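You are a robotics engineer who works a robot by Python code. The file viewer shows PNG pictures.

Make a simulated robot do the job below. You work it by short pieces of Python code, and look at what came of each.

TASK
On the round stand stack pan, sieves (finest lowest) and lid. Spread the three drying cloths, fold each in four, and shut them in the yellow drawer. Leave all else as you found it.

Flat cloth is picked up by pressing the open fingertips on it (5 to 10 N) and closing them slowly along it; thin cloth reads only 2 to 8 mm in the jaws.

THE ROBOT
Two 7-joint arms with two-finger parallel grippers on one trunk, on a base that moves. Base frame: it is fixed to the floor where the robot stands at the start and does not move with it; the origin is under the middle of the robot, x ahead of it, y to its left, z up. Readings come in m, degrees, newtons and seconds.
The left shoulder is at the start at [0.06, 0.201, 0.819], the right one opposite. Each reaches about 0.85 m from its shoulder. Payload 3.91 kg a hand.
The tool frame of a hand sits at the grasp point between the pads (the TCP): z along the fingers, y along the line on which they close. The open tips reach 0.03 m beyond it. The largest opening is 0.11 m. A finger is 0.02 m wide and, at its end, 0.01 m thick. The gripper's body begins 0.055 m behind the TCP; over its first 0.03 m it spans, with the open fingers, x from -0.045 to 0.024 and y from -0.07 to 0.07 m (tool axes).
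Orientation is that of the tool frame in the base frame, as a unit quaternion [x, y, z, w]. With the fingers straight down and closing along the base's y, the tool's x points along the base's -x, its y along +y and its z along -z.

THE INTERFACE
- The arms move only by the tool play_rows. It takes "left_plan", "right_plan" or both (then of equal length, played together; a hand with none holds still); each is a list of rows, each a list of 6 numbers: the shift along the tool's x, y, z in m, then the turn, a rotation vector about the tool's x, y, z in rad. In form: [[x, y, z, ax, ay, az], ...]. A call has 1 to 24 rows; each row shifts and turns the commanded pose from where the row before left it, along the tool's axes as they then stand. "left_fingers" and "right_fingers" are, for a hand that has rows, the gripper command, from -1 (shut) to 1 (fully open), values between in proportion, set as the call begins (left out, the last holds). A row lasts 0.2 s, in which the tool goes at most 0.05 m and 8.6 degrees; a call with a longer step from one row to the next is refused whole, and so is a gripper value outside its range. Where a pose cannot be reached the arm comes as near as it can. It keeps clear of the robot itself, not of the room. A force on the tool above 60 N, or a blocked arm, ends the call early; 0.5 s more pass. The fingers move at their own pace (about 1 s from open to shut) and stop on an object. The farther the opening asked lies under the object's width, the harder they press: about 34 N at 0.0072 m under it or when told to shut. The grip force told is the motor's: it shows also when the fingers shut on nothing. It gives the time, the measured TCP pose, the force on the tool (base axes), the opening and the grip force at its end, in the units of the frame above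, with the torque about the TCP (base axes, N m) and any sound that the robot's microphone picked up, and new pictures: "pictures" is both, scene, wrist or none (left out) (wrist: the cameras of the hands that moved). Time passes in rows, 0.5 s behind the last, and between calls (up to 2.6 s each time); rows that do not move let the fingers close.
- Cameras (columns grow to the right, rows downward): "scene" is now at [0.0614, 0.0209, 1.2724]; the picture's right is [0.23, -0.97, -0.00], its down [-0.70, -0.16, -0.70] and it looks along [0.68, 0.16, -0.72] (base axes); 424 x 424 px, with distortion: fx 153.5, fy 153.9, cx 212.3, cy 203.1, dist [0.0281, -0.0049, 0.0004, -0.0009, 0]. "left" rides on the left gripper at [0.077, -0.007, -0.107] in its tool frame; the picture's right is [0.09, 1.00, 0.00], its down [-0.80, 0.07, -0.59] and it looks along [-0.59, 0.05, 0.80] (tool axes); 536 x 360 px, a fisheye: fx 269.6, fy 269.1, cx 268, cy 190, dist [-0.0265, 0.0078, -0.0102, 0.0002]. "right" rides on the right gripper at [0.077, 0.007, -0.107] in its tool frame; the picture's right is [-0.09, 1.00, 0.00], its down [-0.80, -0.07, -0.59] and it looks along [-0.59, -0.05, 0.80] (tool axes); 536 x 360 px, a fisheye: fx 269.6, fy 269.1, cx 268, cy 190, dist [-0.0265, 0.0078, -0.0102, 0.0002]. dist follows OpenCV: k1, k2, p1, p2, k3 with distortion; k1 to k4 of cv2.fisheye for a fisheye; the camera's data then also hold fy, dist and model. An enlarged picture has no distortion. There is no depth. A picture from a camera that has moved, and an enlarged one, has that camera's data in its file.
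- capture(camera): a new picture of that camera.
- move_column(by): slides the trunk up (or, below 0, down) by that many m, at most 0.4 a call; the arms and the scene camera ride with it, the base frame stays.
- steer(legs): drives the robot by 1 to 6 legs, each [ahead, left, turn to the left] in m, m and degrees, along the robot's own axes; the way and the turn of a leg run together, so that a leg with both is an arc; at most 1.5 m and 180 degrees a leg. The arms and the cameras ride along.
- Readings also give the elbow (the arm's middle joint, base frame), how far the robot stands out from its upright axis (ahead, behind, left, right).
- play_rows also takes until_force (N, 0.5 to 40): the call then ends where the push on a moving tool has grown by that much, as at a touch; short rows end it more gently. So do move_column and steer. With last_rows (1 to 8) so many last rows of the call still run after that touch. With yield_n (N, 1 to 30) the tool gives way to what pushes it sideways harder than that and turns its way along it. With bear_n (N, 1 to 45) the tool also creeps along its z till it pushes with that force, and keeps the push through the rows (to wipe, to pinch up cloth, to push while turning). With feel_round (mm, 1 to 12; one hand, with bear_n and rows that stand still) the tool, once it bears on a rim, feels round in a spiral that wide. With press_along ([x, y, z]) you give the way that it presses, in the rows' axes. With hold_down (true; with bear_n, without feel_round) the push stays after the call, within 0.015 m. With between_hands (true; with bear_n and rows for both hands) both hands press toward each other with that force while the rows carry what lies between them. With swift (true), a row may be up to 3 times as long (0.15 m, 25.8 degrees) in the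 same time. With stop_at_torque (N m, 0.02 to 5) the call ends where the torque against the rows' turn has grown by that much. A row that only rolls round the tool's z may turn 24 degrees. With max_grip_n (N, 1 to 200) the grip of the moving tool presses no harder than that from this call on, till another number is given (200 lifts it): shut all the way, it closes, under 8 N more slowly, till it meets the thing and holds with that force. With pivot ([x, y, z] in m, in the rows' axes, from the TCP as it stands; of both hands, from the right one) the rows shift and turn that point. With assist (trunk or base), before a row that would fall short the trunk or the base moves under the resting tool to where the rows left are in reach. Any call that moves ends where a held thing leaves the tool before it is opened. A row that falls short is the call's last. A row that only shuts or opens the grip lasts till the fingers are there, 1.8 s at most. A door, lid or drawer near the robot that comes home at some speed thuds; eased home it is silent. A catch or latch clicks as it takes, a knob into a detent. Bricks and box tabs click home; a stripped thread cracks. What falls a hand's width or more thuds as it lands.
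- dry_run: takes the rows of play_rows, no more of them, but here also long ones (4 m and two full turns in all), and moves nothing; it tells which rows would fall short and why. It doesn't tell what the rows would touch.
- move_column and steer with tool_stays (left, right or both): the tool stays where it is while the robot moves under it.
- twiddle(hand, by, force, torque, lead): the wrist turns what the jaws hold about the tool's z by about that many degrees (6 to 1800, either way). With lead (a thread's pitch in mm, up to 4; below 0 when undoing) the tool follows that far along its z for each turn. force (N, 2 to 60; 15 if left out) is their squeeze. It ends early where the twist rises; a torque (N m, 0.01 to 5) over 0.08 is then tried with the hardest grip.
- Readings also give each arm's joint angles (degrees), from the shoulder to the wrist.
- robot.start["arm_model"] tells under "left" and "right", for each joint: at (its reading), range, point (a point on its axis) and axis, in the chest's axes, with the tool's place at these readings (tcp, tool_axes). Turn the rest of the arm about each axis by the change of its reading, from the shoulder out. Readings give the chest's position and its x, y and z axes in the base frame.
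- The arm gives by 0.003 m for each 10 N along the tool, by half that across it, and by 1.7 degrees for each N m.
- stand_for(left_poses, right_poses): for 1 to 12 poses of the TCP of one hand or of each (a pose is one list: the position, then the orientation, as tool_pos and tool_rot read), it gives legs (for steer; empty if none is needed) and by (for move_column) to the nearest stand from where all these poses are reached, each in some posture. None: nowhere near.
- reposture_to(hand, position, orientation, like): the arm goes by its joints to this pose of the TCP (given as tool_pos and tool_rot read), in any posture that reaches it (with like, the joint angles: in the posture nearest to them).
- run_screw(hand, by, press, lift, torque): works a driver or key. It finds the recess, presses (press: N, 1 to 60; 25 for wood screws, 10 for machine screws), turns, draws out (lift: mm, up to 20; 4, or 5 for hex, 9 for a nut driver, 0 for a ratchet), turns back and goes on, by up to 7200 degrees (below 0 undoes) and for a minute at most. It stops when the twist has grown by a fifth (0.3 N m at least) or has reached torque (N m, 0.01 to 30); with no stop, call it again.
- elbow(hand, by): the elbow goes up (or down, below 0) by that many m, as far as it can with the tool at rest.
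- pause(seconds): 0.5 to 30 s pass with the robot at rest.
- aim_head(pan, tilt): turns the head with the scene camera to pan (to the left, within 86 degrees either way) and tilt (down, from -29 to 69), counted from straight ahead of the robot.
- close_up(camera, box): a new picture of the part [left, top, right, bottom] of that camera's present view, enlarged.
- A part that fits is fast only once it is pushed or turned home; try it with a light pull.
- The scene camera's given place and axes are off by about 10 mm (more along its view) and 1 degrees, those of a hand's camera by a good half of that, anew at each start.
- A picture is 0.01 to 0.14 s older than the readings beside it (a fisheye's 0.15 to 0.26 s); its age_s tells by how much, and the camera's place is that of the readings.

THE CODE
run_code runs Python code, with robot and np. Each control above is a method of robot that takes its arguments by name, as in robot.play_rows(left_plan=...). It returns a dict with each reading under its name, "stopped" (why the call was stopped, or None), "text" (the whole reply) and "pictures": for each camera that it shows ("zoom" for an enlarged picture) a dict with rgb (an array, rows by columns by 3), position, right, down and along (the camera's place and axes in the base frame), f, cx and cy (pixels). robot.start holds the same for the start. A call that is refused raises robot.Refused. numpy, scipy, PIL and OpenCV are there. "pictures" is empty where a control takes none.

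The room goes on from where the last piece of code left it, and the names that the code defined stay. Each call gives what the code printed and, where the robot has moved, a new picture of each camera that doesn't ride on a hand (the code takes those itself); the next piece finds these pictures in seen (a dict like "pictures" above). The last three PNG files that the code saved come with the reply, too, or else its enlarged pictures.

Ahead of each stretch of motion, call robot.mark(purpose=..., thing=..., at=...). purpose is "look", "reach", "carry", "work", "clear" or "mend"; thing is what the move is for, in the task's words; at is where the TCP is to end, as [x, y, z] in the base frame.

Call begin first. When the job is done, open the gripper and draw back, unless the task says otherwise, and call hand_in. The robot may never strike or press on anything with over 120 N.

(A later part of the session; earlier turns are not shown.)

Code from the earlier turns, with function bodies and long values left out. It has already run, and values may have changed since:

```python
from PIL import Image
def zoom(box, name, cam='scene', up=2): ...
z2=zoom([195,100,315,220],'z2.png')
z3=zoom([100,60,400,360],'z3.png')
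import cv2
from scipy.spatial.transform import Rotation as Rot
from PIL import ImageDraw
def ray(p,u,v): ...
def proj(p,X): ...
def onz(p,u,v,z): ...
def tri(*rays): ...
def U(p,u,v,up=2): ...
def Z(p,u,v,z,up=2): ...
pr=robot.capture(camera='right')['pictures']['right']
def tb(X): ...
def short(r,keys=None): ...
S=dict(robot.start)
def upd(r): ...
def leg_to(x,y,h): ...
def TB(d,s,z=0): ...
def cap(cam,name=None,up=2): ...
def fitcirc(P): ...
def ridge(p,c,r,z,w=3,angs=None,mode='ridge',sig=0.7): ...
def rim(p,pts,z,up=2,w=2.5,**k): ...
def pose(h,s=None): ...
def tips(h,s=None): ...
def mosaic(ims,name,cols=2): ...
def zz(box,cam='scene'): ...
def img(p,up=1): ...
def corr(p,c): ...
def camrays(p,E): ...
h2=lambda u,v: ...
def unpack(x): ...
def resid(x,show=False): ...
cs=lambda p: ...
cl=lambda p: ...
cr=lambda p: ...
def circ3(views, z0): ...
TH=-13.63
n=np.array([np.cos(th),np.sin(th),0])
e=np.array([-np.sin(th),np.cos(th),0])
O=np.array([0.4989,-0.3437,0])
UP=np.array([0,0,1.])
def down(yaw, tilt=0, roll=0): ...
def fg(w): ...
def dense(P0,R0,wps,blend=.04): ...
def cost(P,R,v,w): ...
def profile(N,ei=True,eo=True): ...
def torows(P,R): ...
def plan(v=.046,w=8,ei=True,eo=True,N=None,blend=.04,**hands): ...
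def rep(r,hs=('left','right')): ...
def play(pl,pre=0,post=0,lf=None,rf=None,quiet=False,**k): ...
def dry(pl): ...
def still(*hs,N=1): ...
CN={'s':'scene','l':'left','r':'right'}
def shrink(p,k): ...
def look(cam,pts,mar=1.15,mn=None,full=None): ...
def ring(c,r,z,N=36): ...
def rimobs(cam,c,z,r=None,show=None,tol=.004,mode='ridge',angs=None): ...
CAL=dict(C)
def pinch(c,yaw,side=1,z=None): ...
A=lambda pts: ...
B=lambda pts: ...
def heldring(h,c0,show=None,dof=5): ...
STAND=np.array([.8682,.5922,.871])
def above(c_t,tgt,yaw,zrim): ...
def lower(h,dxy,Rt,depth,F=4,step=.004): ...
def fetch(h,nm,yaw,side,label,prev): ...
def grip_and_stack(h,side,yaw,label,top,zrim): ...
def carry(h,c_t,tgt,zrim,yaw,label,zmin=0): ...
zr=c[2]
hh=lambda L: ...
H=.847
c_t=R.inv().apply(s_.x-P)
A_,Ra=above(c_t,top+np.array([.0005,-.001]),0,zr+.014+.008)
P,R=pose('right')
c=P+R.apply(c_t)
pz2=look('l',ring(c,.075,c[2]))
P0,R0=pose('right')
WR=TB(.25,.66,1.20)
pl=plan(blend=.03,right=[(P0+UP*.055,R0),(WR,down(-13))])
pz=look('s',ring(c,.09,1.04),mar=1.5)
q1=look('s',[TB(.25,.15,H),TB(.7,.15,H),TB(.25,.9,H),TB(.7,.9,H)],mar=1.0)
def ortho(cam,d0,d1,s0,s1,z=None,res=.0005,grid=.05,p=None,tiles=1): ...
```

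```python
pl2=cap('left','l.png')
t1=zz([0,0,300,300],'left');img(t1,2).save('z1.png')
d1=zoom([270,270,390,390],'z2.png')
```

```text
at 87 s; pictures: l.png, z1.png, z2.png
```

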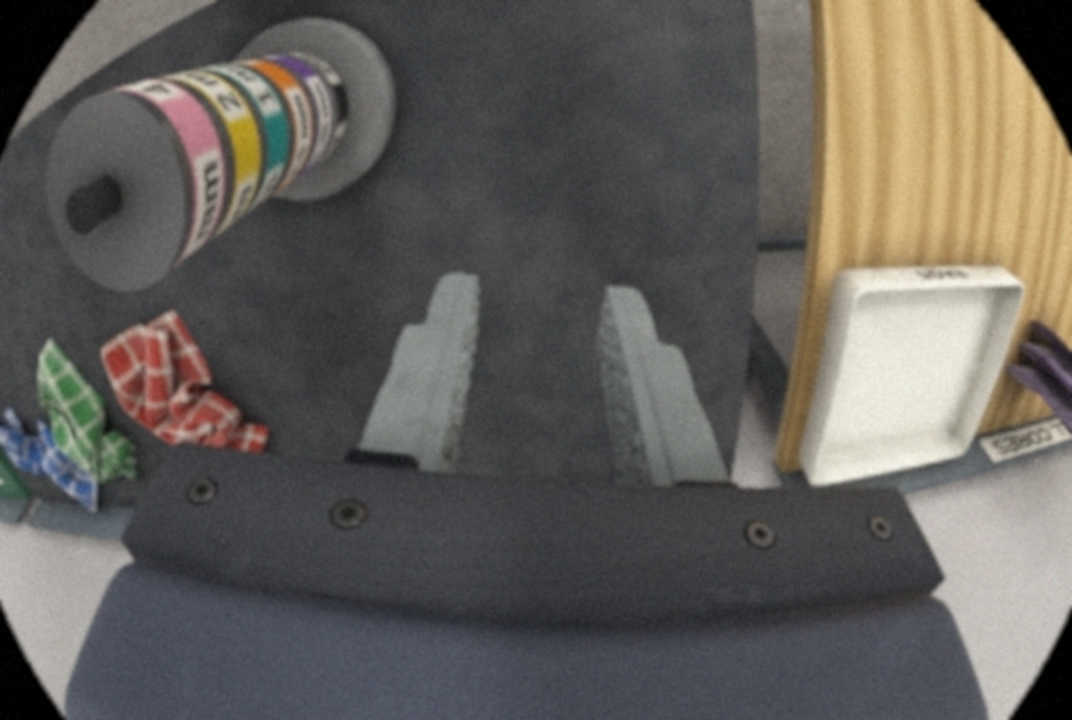

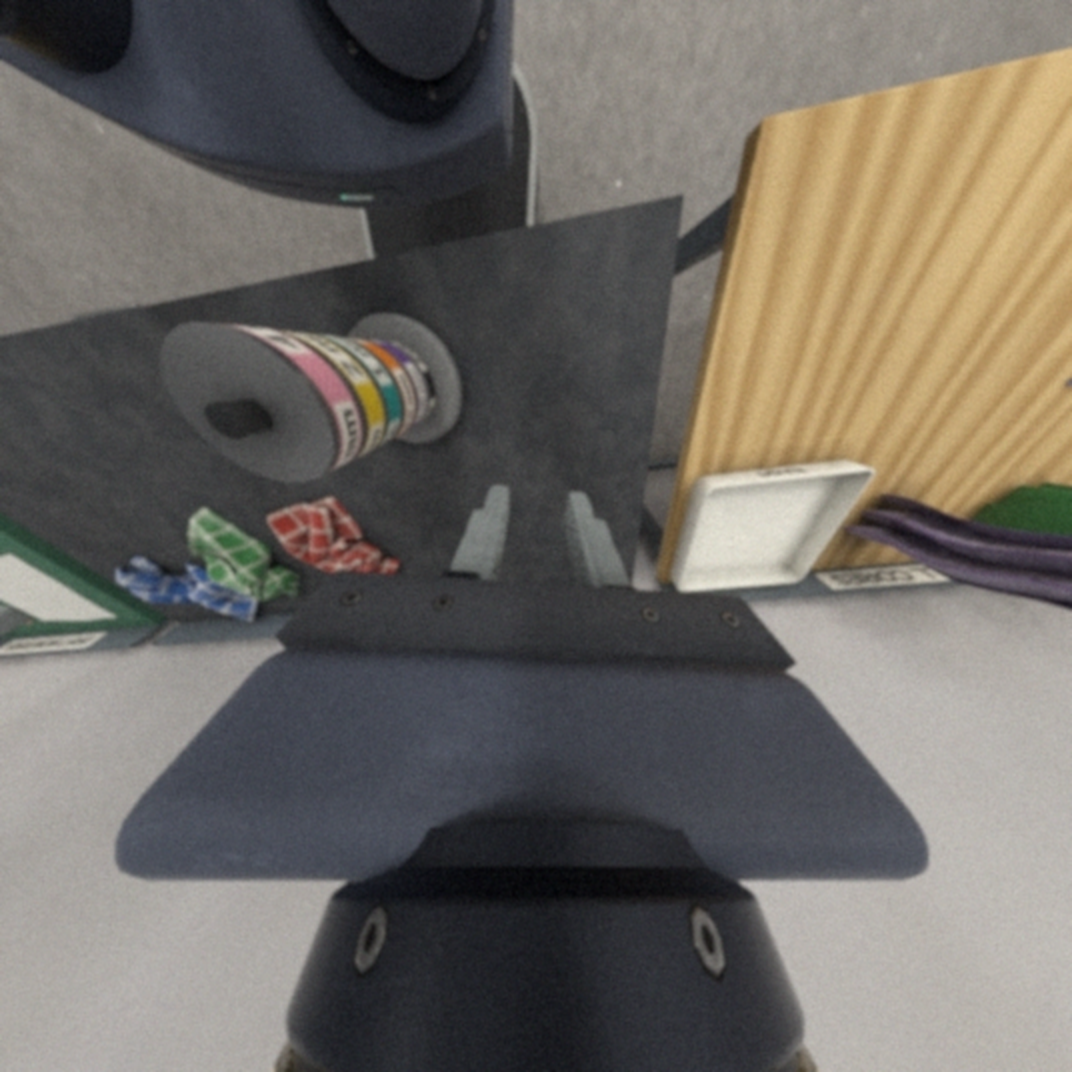

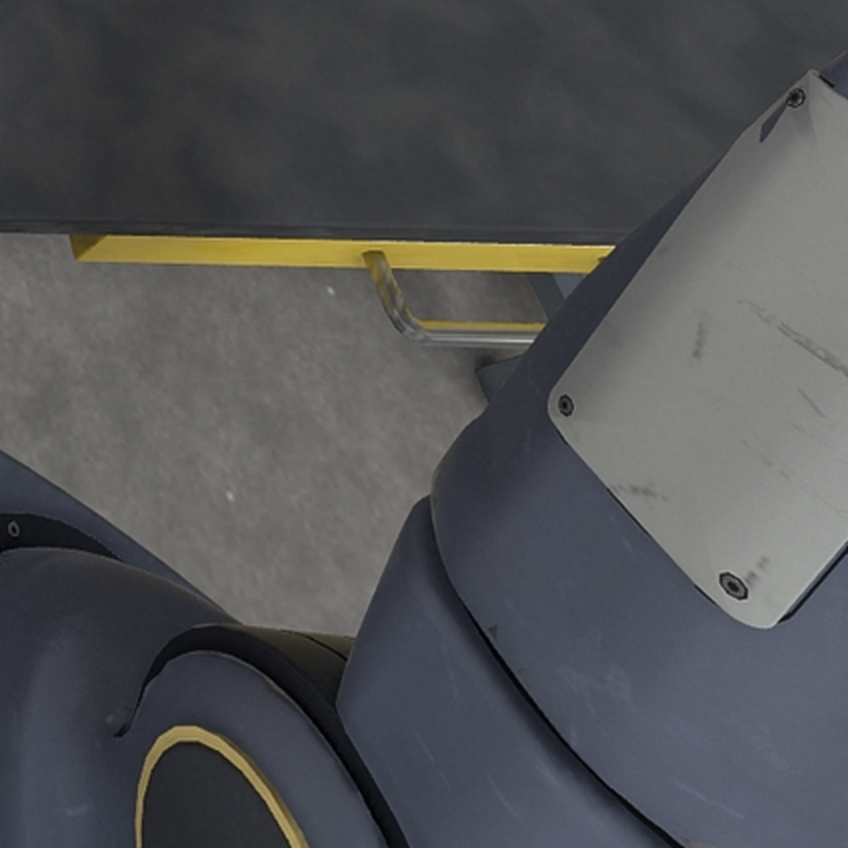

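```python
P=TB(-0.258,0.58);lg=leg_to(P[0],P[1],TH);print(lg)
robot.mark(purpose='reach',thing='red drying cloth',at=TB(.32,.74,.88).tolist())
r=upd(robot.steer(legs=[lg]));rep(r);print(r['robot x, y, heading'],tb(np.r_[r['robot x, y, heading'][:2],0]))
mosaic([ortho('s',.27,.67,.55,.9,tiles=2),ortho('l',.27,.67,.55,.9,tiles=2)],'z1.png')
mosaic([ortho('s',.27,.72,.05,.6,tiles=3,res=.0006),ortho('r',.27,.72,.05,.6,tiles=3,res=.0006)],'z2.png')
```

```text
[0.02376579939135038, -0.42160328101759675, 13.269999999999998]
t 90.0 stopped: None
   left tb [0.1212 0.8745 1.2142] gap 0.0338 F [0.3, -0.1, 0.2] T [0.01, 0.04, 0.0] j [-14.6, 1.2, -7.7, 84.8, -19.5, 96.3, 5.1]
   right tb [0.2903 0.3605 1.2001] gap 0.0597 F [-0.2, -0.1, -0.2] T [0.01, -0.02, -0.01] j [-9.7, 33.0, 2.4, 49.3, -21.6, 101.4, 8.0]
   > stops so far: 1
[0.3895, 0.2876, -13.5] [-0.2551  0.5877  0.    ]
at 90 s; pictures: scene, z1.png, z2.png
```

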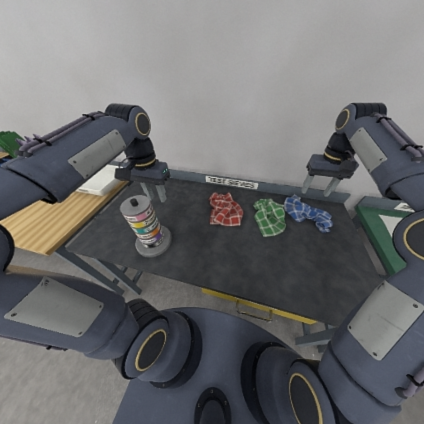

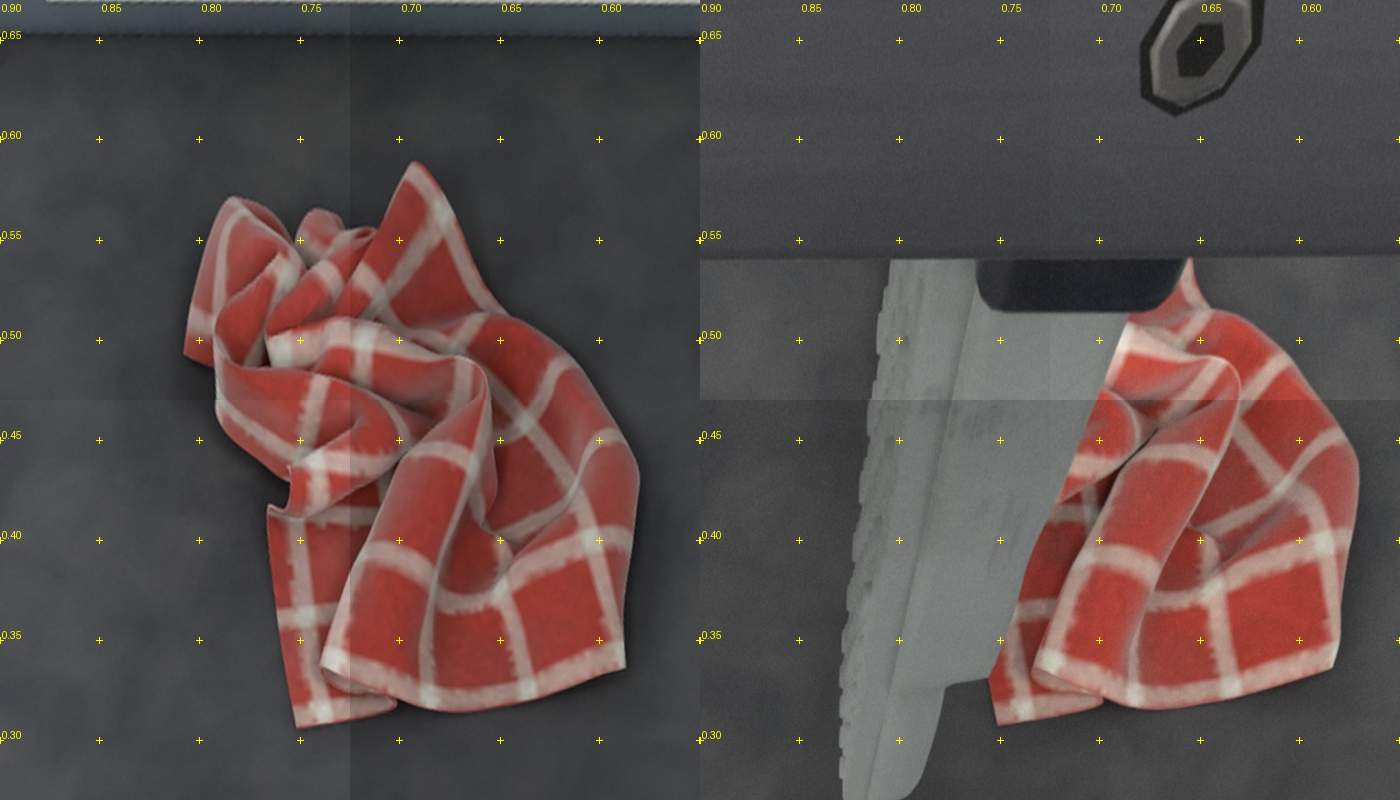

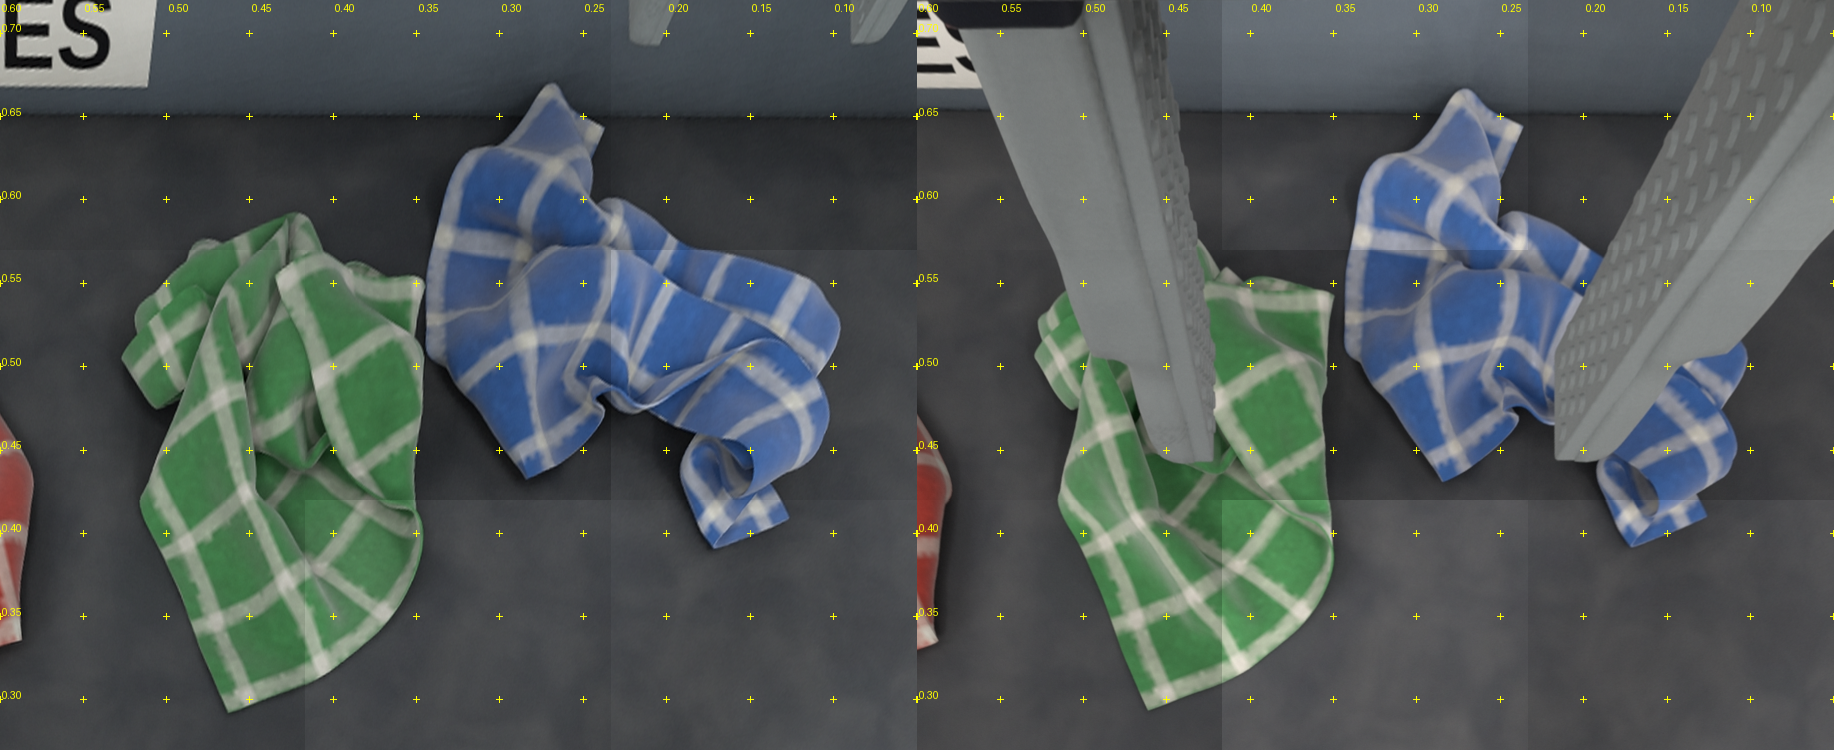

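```python
def clear():
    el=np.array(S['left_elbow']);P,R=pose('left');w=P+R.apply([0,0,-.205]);ch=np.array(S['chest position']);sh_=ch+np.array(S['chest axes']).T@np.array([.058,.201,0])
    best=9
    for a,b in((sh_,el),(el,w),(w,P)):
        for t in np.linspace(0,1,15):
            X=a+t*(b-a);dh=max(np.hypot(*(X[:2]-STAND[:2]))-.053,0);dz=max(X[2]-1.12,0);best=min(best,np.hypot(dh,dz))
    print('   left elbow',tb(el),'axis-to-stack',round(best,3))
def rep(r,hs=('left','right')):
    print('t',r.get('clock'),'stopped:',r['stopped'])
    for h in hs:
        P,R=pose(h);print('  ',h,'tb',tb(P),'gap',r[h+'_finger_gap'],'F',r[h+'_wrist_force'],'T',r[h+'_ft_torque'],'j',r[h+'_joint angles'])
    if 'left' in hs:clear()
    known=('clock','left_','right_','trunk','robot x','stands out','chest','head pan','left joints','right joints','stops so far','stopped in')
    for ln in r['text'].split('\n'):
        if not ln.startswith(known):print('   >',ln)
def go(check=True,pre=0,post=0,lf=None,rf=None,opts={},**k):
    pl=plan(**k)
    if check:
        N=len(next(iter(pl.values())));d=robot.dry_run(**{a:b[:24] for a,b in pl.items()})
        if 'every row' not in d['text']:print(d['text']);raise SystemExit('out of reach')
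    return play(pl,pre=pre,post=post,lf=lf,rf=rf,**opts)
ZC=H+.03
robot.mark(purpose='reach',thing='red drying cloth',at=TB(.360,.600,ZC).tolist())
r=go(left=[(TB(.24,.81,1.12),down(50)),(TB(.32,.785,.96),down(98))],right=[(TB(.360,.600,ZC+.06),down(100)),(TB(.360,.600,ZC+.012),down(100))],lf=.042,rf=.042)
def handview(h,size=.06,c=(0,0,.03),px=536):
    P,R=pose(h);X=P+R.apply(c);return img(look(h[0],[X+size*np.array(v) for v in[(1,0,0),(-1,0,0),(0,1,0),(0,-1,0)]])).resize((px,px))
mosaic([handview('right',.07,px=700),handview('left',.1,(0,0,.1),700)],'z1.png')
```

```text
t 93.7 stopped: None
   left tb [0.32   0.7863 0.9594] gap 0.0416 F [0.0, -0.2, 0.2] T [0.02, -0.01, 0.01] j [-15.9, 46.7, -20.7, 73.1, -5.8, 62.7, 102.0]
   right tb [0.361  0.6    0.8893] gap 0.0416 F [0.1, 0.2, 0.3] T [-0.03, 0.01, -0.01] j [-14.4, 72.3, 16.4, 48.4, -36.7, 71.6, -64.1]
   left elbow [0.0406 0.8049 1.31  ] axis-to-stack 0.191
at 94 s; pictures: scene, z1.png
```

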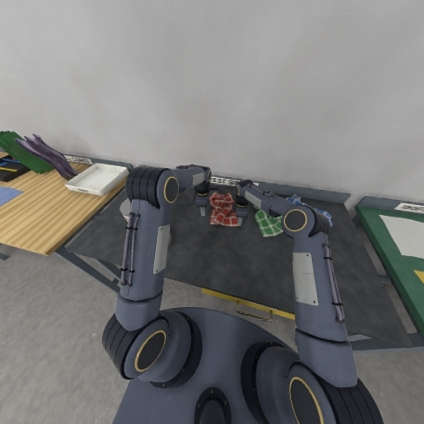

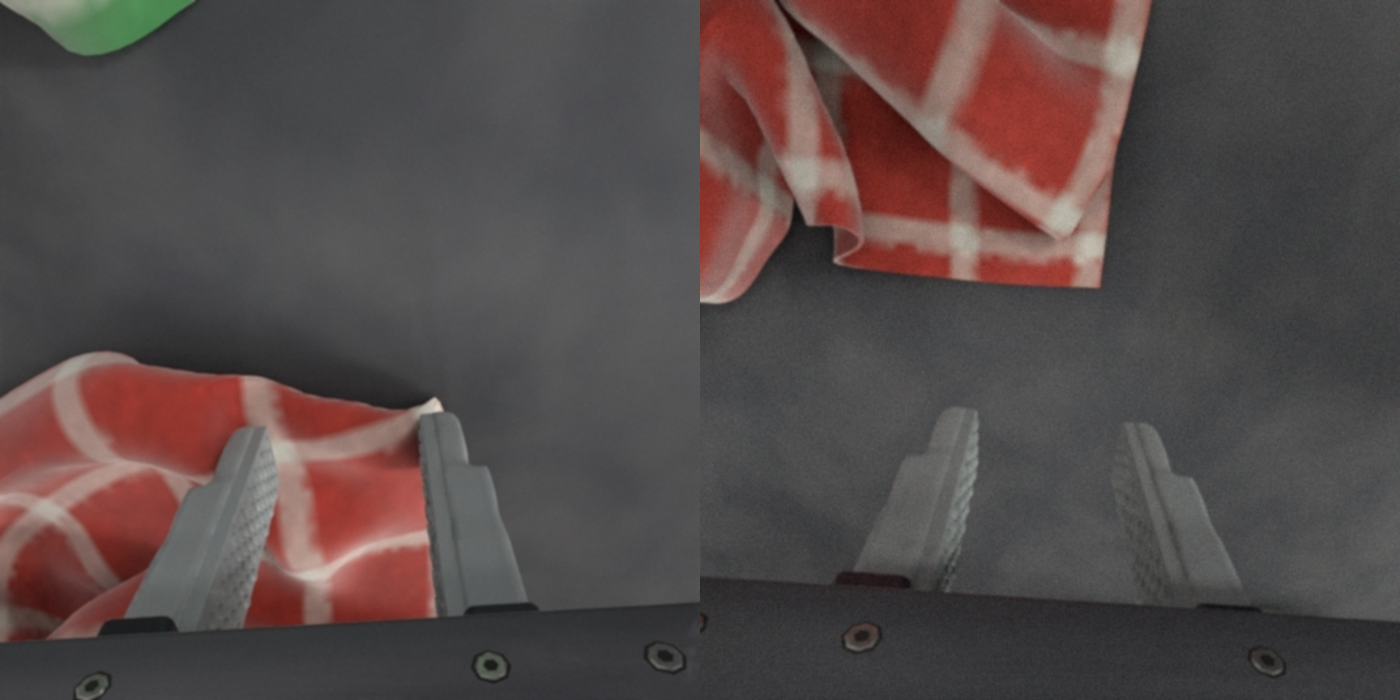

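```python
def at(cam,d,s,z,size,px=700):
    X=TB(d,s,z);return img(look(cam,[X+size*np.array(v) for v in[(1,0,0),(-1,0,0),(0,1,0),(0,-1,0)]],mar=1.0,mn=20)).resize((px,px),Image.LANCZOS)
mosaic([at('r',.35,.59,.855,.04),at('r',.46,.62,.86,.1),at('l',.35,.62,.855,.07),at('l',.50,.75,.86,.09)],'z1.png')
mosaic([at('s',.33,.62,.855,.06),at('s',.50,.75,.86,.09)],'z2.png')
```

```text
at 94 s; pictures: z1.png, z2.png
```

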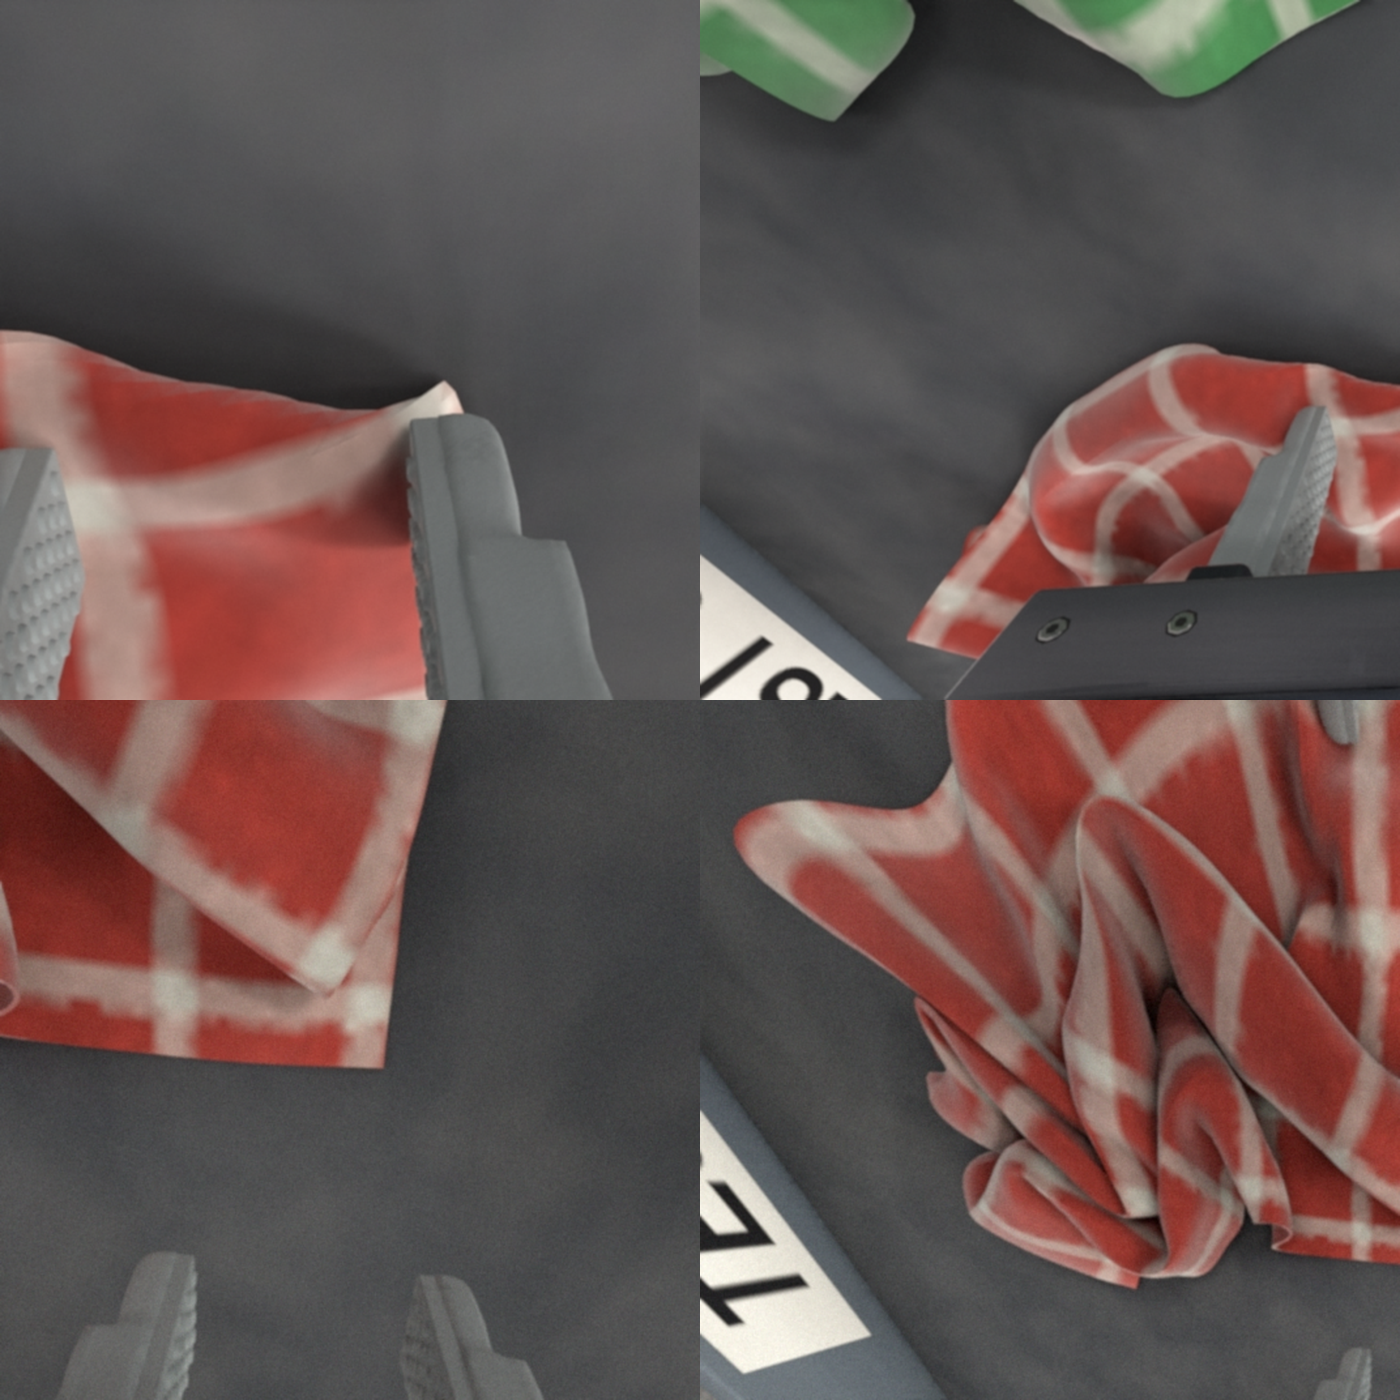

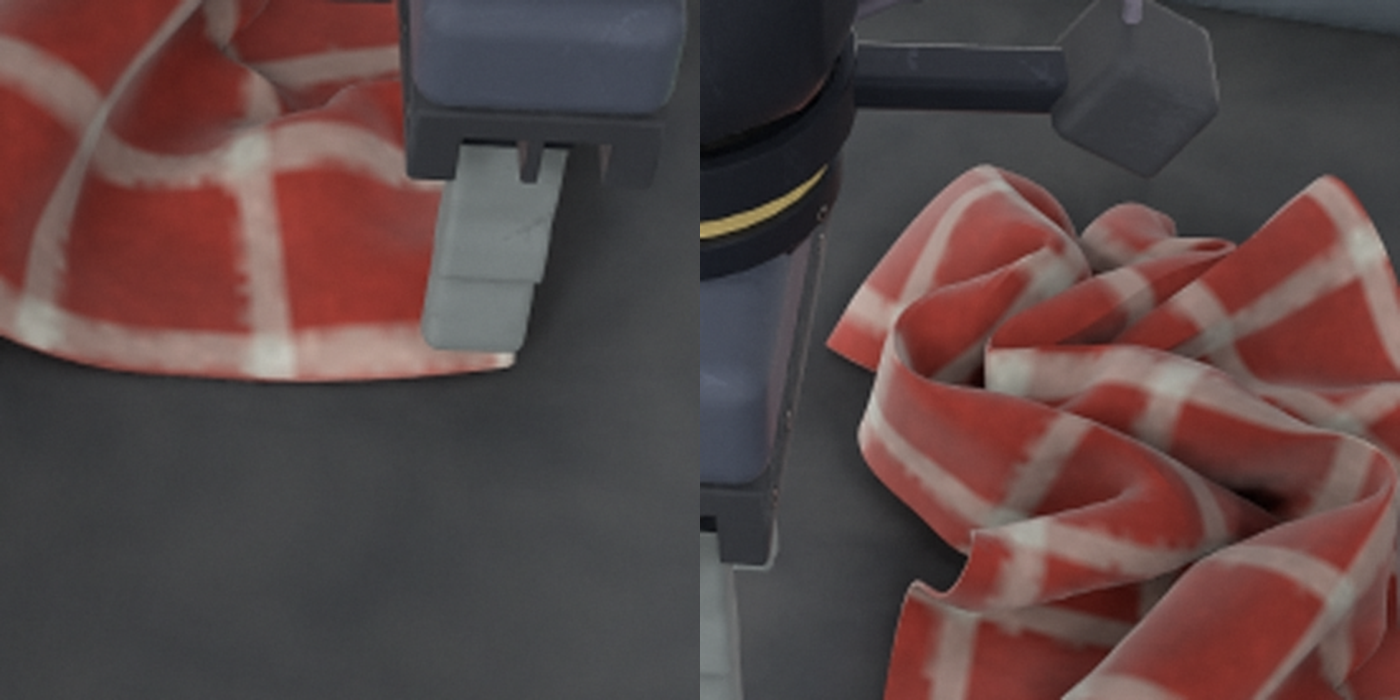

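```python
mosaic([ortho('l',.28,.42,.68,.80,res=.0002,grid=.02,z=H+.002),ortho('l',.28,.42,.68,.80,res=.0002,grid=.02,z=H+.014)],'z1.png')
```

```text
at 94 s; pictures: z1.png
```

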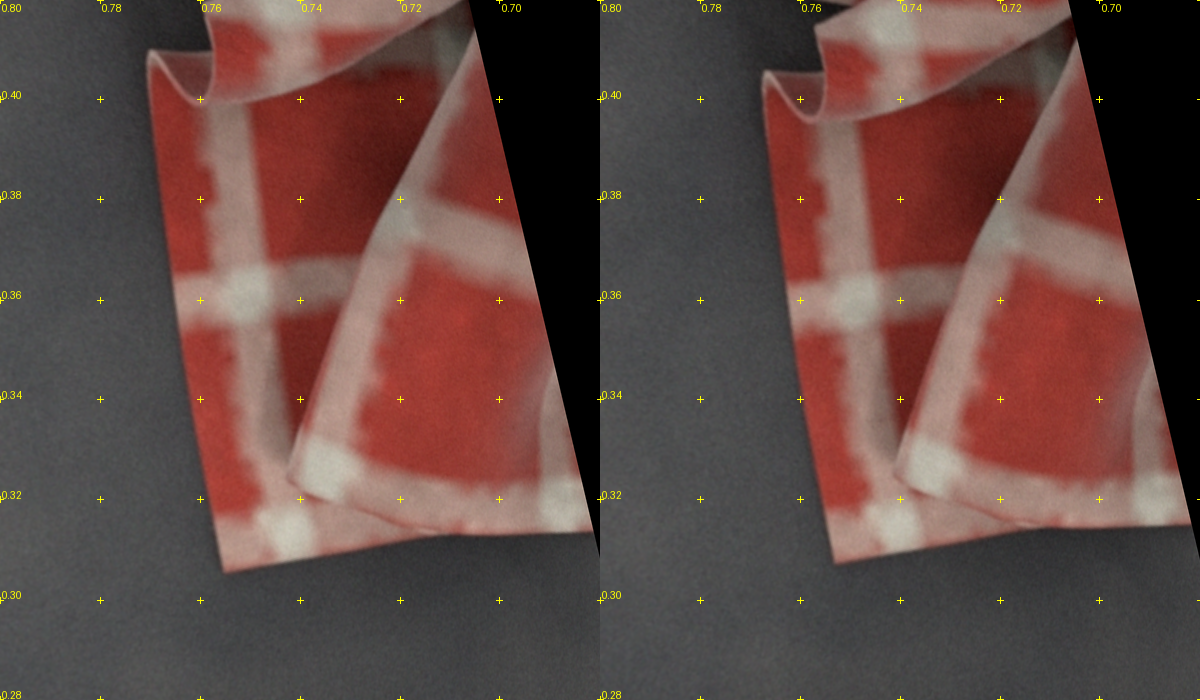

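```python
robot.mark(purpose='reach',thing='red drying cloth',at=TB(.335,.7573,ZC).tolist())
r=go(left=[(TB(.335,.7573,ZC+.04),down(99.5)),(TB(.335,.7573,ZC+.007),down(99.5))],right=[(TB(.352,.59,ZC+.03),down(97)),(TB(.34,.58,ZC+.05),down(95))],v=.03)
r=play(still('left',N=4),bear_n=7)
v1=handview('left',.05,px=700)
r=play(still('left',N=5),bear_n=7,lf=0)
mosaic([v1,handview('left',.05,px=700)],'z1.png')
```

```text
t 94.9 stopped: None
   left tb [0.3356 0.7561 0.885 ] gap 0.0416 F [0.1, 0.0, 0.2] T [0.0, 0.02, 0.0] j [-15.2, 56.7, -20.1, 70.9, -4.0, 55.4, 105.3]
   right tb [0.3397 0.5803 0.9271] gap 0.0416 F [0.3, 0.1, 0.0] T [-0.01, 0.03, -0.01] j [-13.6, 64.0, 16.1, 57.5, -34.9, 71.3, -58.2]
   left elbow [0.0768 0.7828 1.269 ] axis-to-stack 0.192
t 95.9 stopped: None
   left tb [0.3359 0.7559 0.8805] gap 0.0416 F [-1.1, -0.6, 8.2] T [0.01, 0.07, 0.0] j [-14.9, 57.2, -20.0, 70.8, -3.9, 54.8, 105.1]
   left elbow [0.0787 0.7833 1.266 ] axis-to-stack 0.19
t 101.9 stopped: None
   left tb [0.336  0.756  0.8805] gap 0.0038 F [-1.5, 0.3, 6.8] T [0.04, 0.0, 0.0] j [-15.1, 57.1, -20.1, 71.0, -3.9, 54.4, 105.4]
   left elbow [0.078  0.7821 1.267 ] axis-to-stack 0.191
at 102 s; pictures: scene, z1.png
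```

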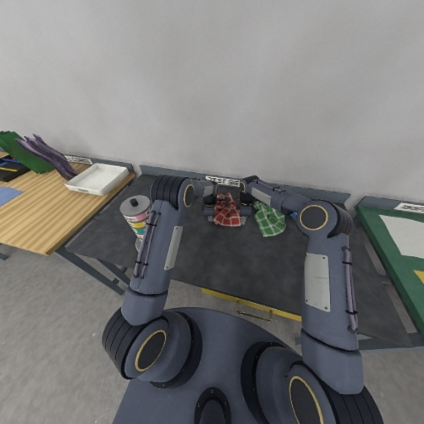

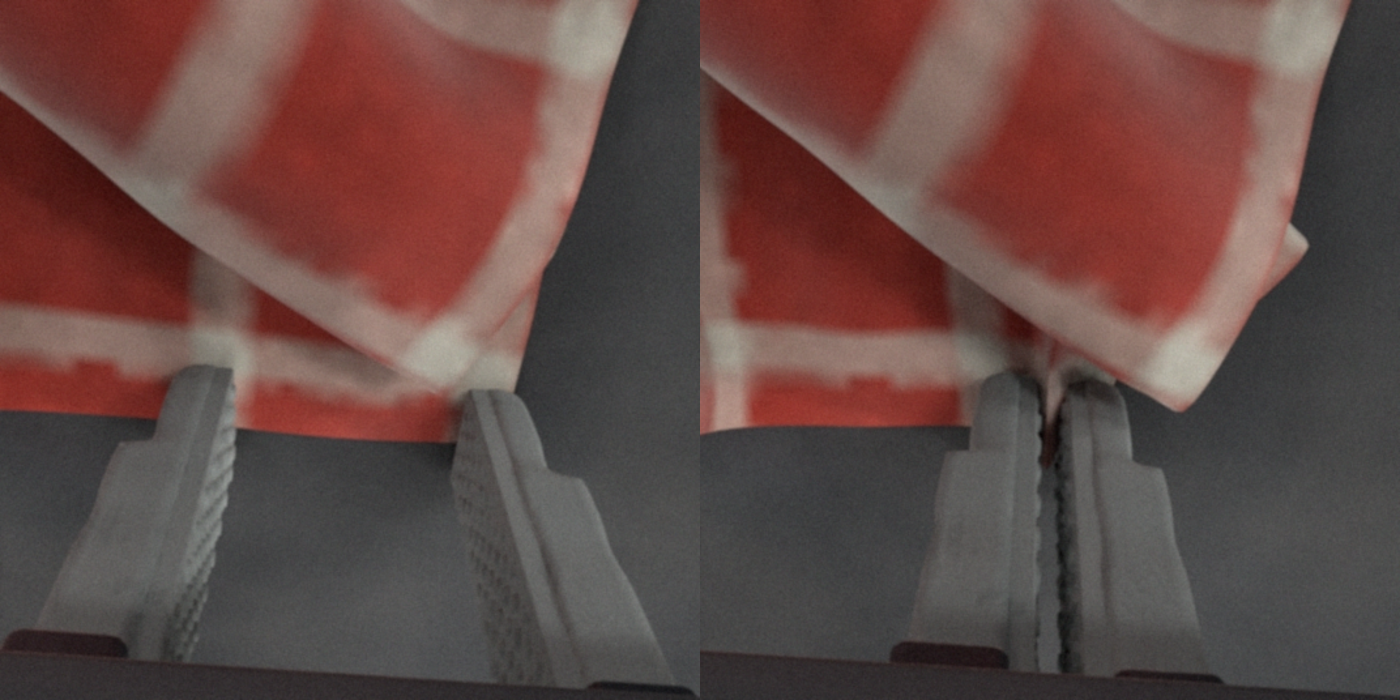

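```python
ZC=.879
robot.mark(purpose='work',thing='red drying cloth',at=TB(.32,.94,ZC+.05).tolist())
r=go(left=[(TB(.332,.77,ZC+.025),down(99.5)),(TB(.325,.94,ZC+.055),down(95))],v=.03)
mosaic([ortho('s',.22,.62,.5,.98,tiles=2,res=.0006),ortho('l',.22,.62,.5,.98,tiles=2,res=.0006)],'z1.png')
mosaic([handview('right',.12,(0,0,.07),700),handview('left',.07,px=700)],'z2.png')
```

```text
t 104.1 stopped: None
   left tb [0.3244 0.9408 0.9316] gap 0.0024 F [0.0, 0.0, 0.4] T [-0.02, -0.03, 0.01] j [1.8, 47.2, -20.7, 66.5, -5.0, 62.8, 81.7]
   left elbow [0.0525 0.8747 1.282 ] axis-to-stack 0.096
at 104 s; pictures: scene, z1.png, z2.png
```

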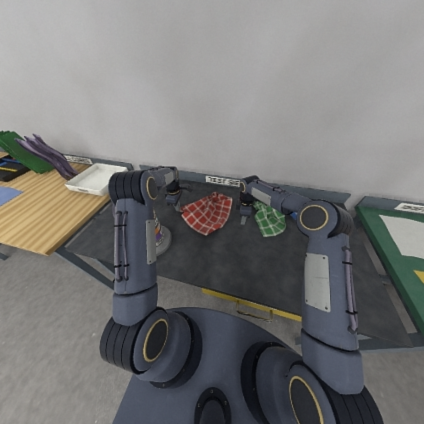

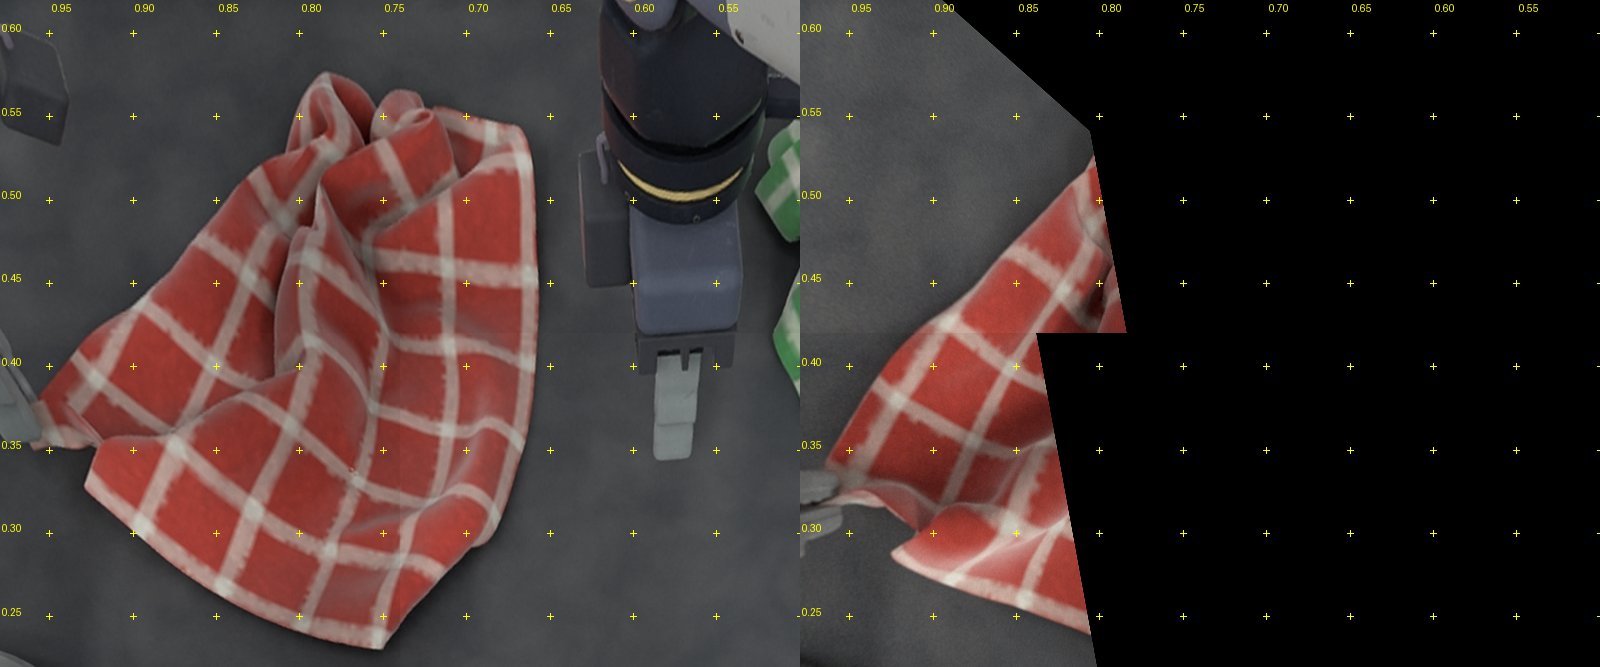

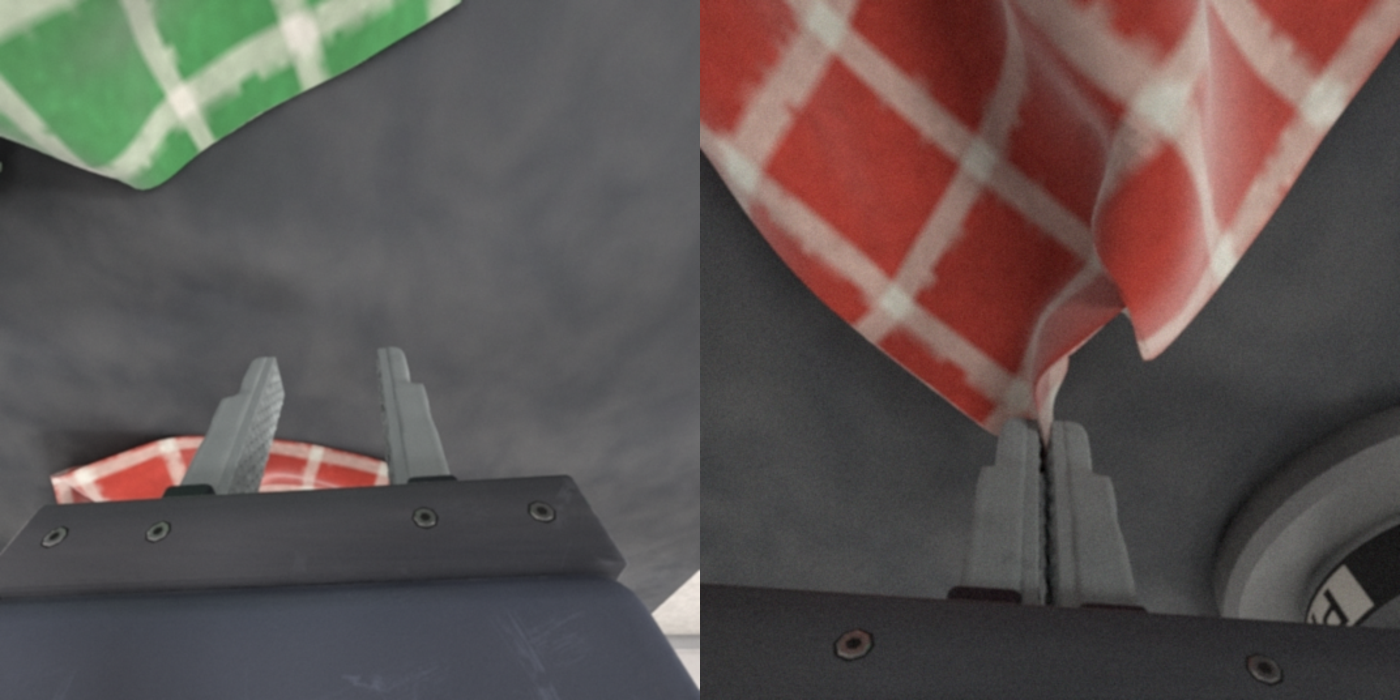

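```python
robot.mark(purpose='work',thing='red drying cloth',at=TB(.22,.76,1.32).tolist())
r=go(left=[(TB(.30,.86,1.12),down(92)),(TB(.22,.76,1.32),down(90))],right=[(TB(.28,.56,.98),down(85,25)),(TB(.20,.56,1.0),down(75,55))],v=.035,rf=.06,post=2)
mosaic([at('s',.22,.76,1.07,.2,800),cap('right') and img(cap('right')).resize((1191,800))],'z1.png')
```

```text
left hand would fall short: row 14, 15 (row 14: joint 6 at its end (1 is at the shoulder); short by 0.007 m and 0.0 degrees; the last pose is in reach with the trunk moved by 0.05 m; with assist the robot looks for a place from which the rows are in reach)
Traceback (most recent call last):
  File "code45", line 3, in <module>
    r=go(left=[(TB(.30,.86,1.12),down(92)),(TB(.22,.76,1.32),down(90))],right=[(TB(.28,.56,.98),down(85,25)),(TB(.20,.56,1.0),down(75,55))],v=.035,rf=.06,post=2)
  File "code40", line 21, in go
    if 'every row' not in d['text']:print(d['text']);raise SystemExit('out of reach')
                                                     ^^^^^^^^^^^^^^^^^^^^^^^^^^^^^^^^
SystemExit: out of reach
at 104 s; pictures: scene
```

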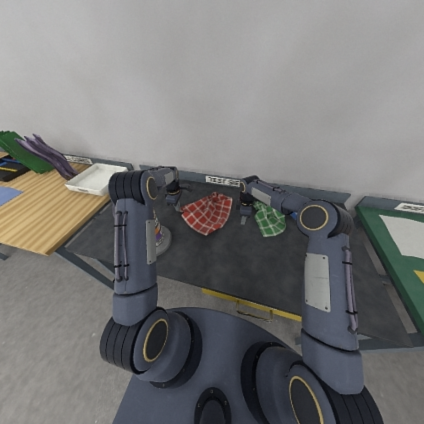

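```python
def lean(R,fwd=0,left=0):
    return Rot.from_rotvec(np.radians(left)*n)*Rot.from_rotvec(-np.radians(fwd)*e)*R
r=go(left=[(TB(.30,.86,1.12),lean(down(92),8)),(TB(.22,.76,1.315),lean(down(90),22))],right=[(TB(.28,.56,.98),down(85,25)),(TB(.20,.56,1.0),down(75,55))],v=.035,rf=.06,post=2)
mosaic([at('s',.22,.76,1.07,.2,800),img(cap('right')).resize((1191,800))],'z1.png')
```

```text
t 108.5 stopped: None
   left tb [0.2189 0.7603 1.3149] gap 0.0022 F [0.0, -0.4, 0.1] T [0.05, 0.06, 0.02] j [-40.1, 13.3, -16.7, 63.9, -22.6, 89.9, 107.7]
   right tb [0.1992 0.5591 1.001 ] gap 0.0597 F [0.7, 0.1, 0.1] T [-0.01, 0.05, 0.05] j [36.0, 41.7, 53.3, 114.1, -0.8, 20.8, -72.8]
   left elbow [-0.1361  0.8547  1.395 ] axis-to-stack 0.277
at 109 s; pictures: scene
```

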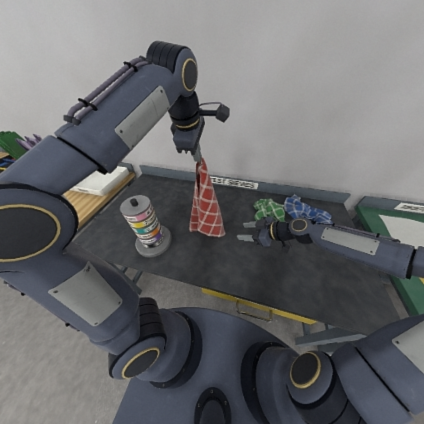

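```python
def shot(cam,d,s,z,size):
    X=TB(d,s,z);return look(cam,[X+size*np.array(v) for v in[(1,0,0),(-1,0,0),(0,1,0),(0,-1,0),(0,0,1),(0,0,-1)]],mar=1.0,mn=20)
def big(p,px=848): return img(p).resize((px,px),Image.LANCZOS)
def RY(p,cam,u,v,px=848):
    k=p['rgb'].shape[0]/px;return ray(corr(p,CAL[cam]),(u+.5)*k-.5,(v+.5)*k-.5)
k1_=shot('s',.22,.76,1.03,.17);k2_=shot('r',.22,.76,1.0,.14)
mosaic([big(k1_),big(k2_)],'z3.png')
k3_=shot('l',.22,.76,1.0,.12);big(k3_).save('z4.png')
```

```text
at 113 s; pictures: z3.png, z4.png
```

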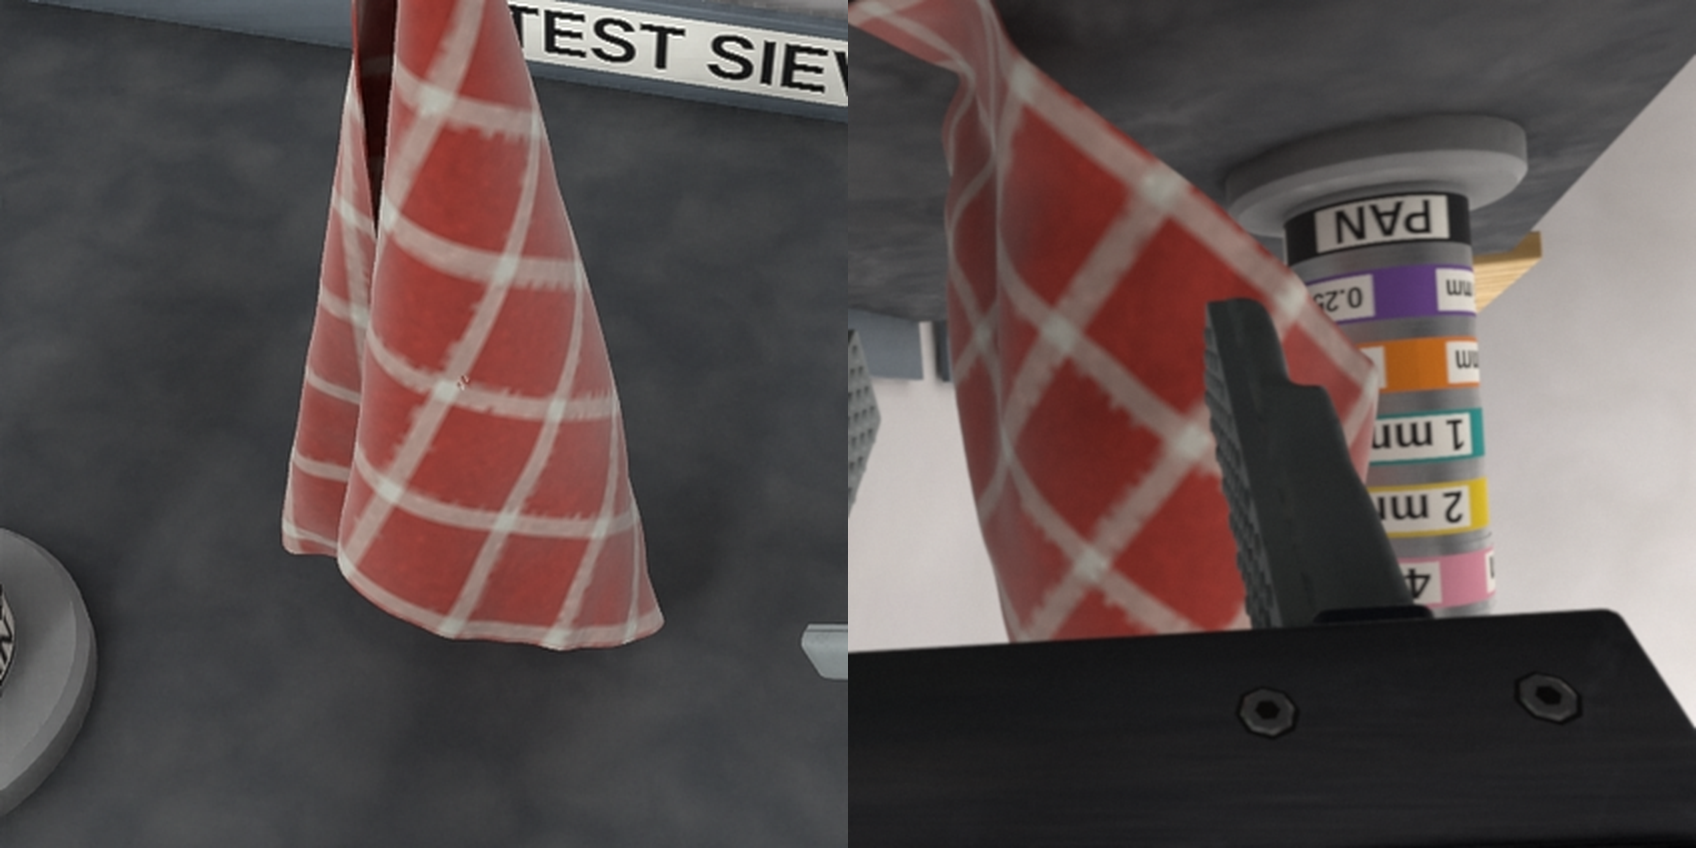

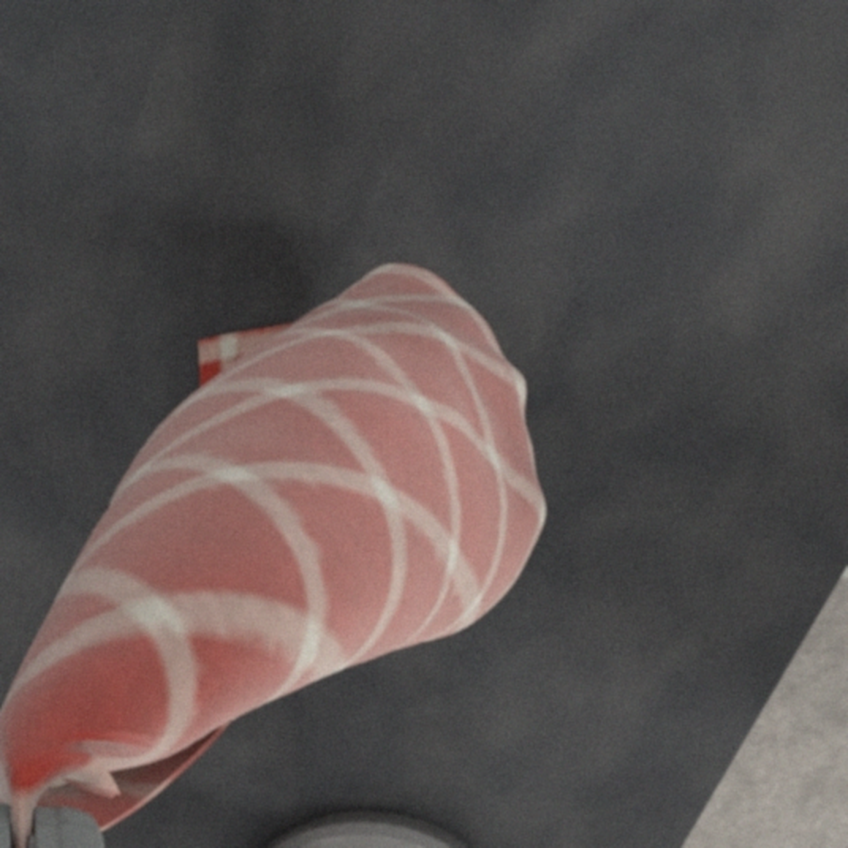

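```python
k4_=shot('s',.22,.77,1.2,.1);k5_=shot('r',.25,.76,.92,.14)
mosaic([big(k4_),big(k5_).rotate(180)],'z1.png')
k6_=shot('l',.22,.77,1.26,.05);big(k6_).save('z2.png')
X,er=tri(RY(k3_,'l',198,340),RY(k5_,'r',0,0));
```

```text
at 113 s; pictures: z1.png, z2.png
```

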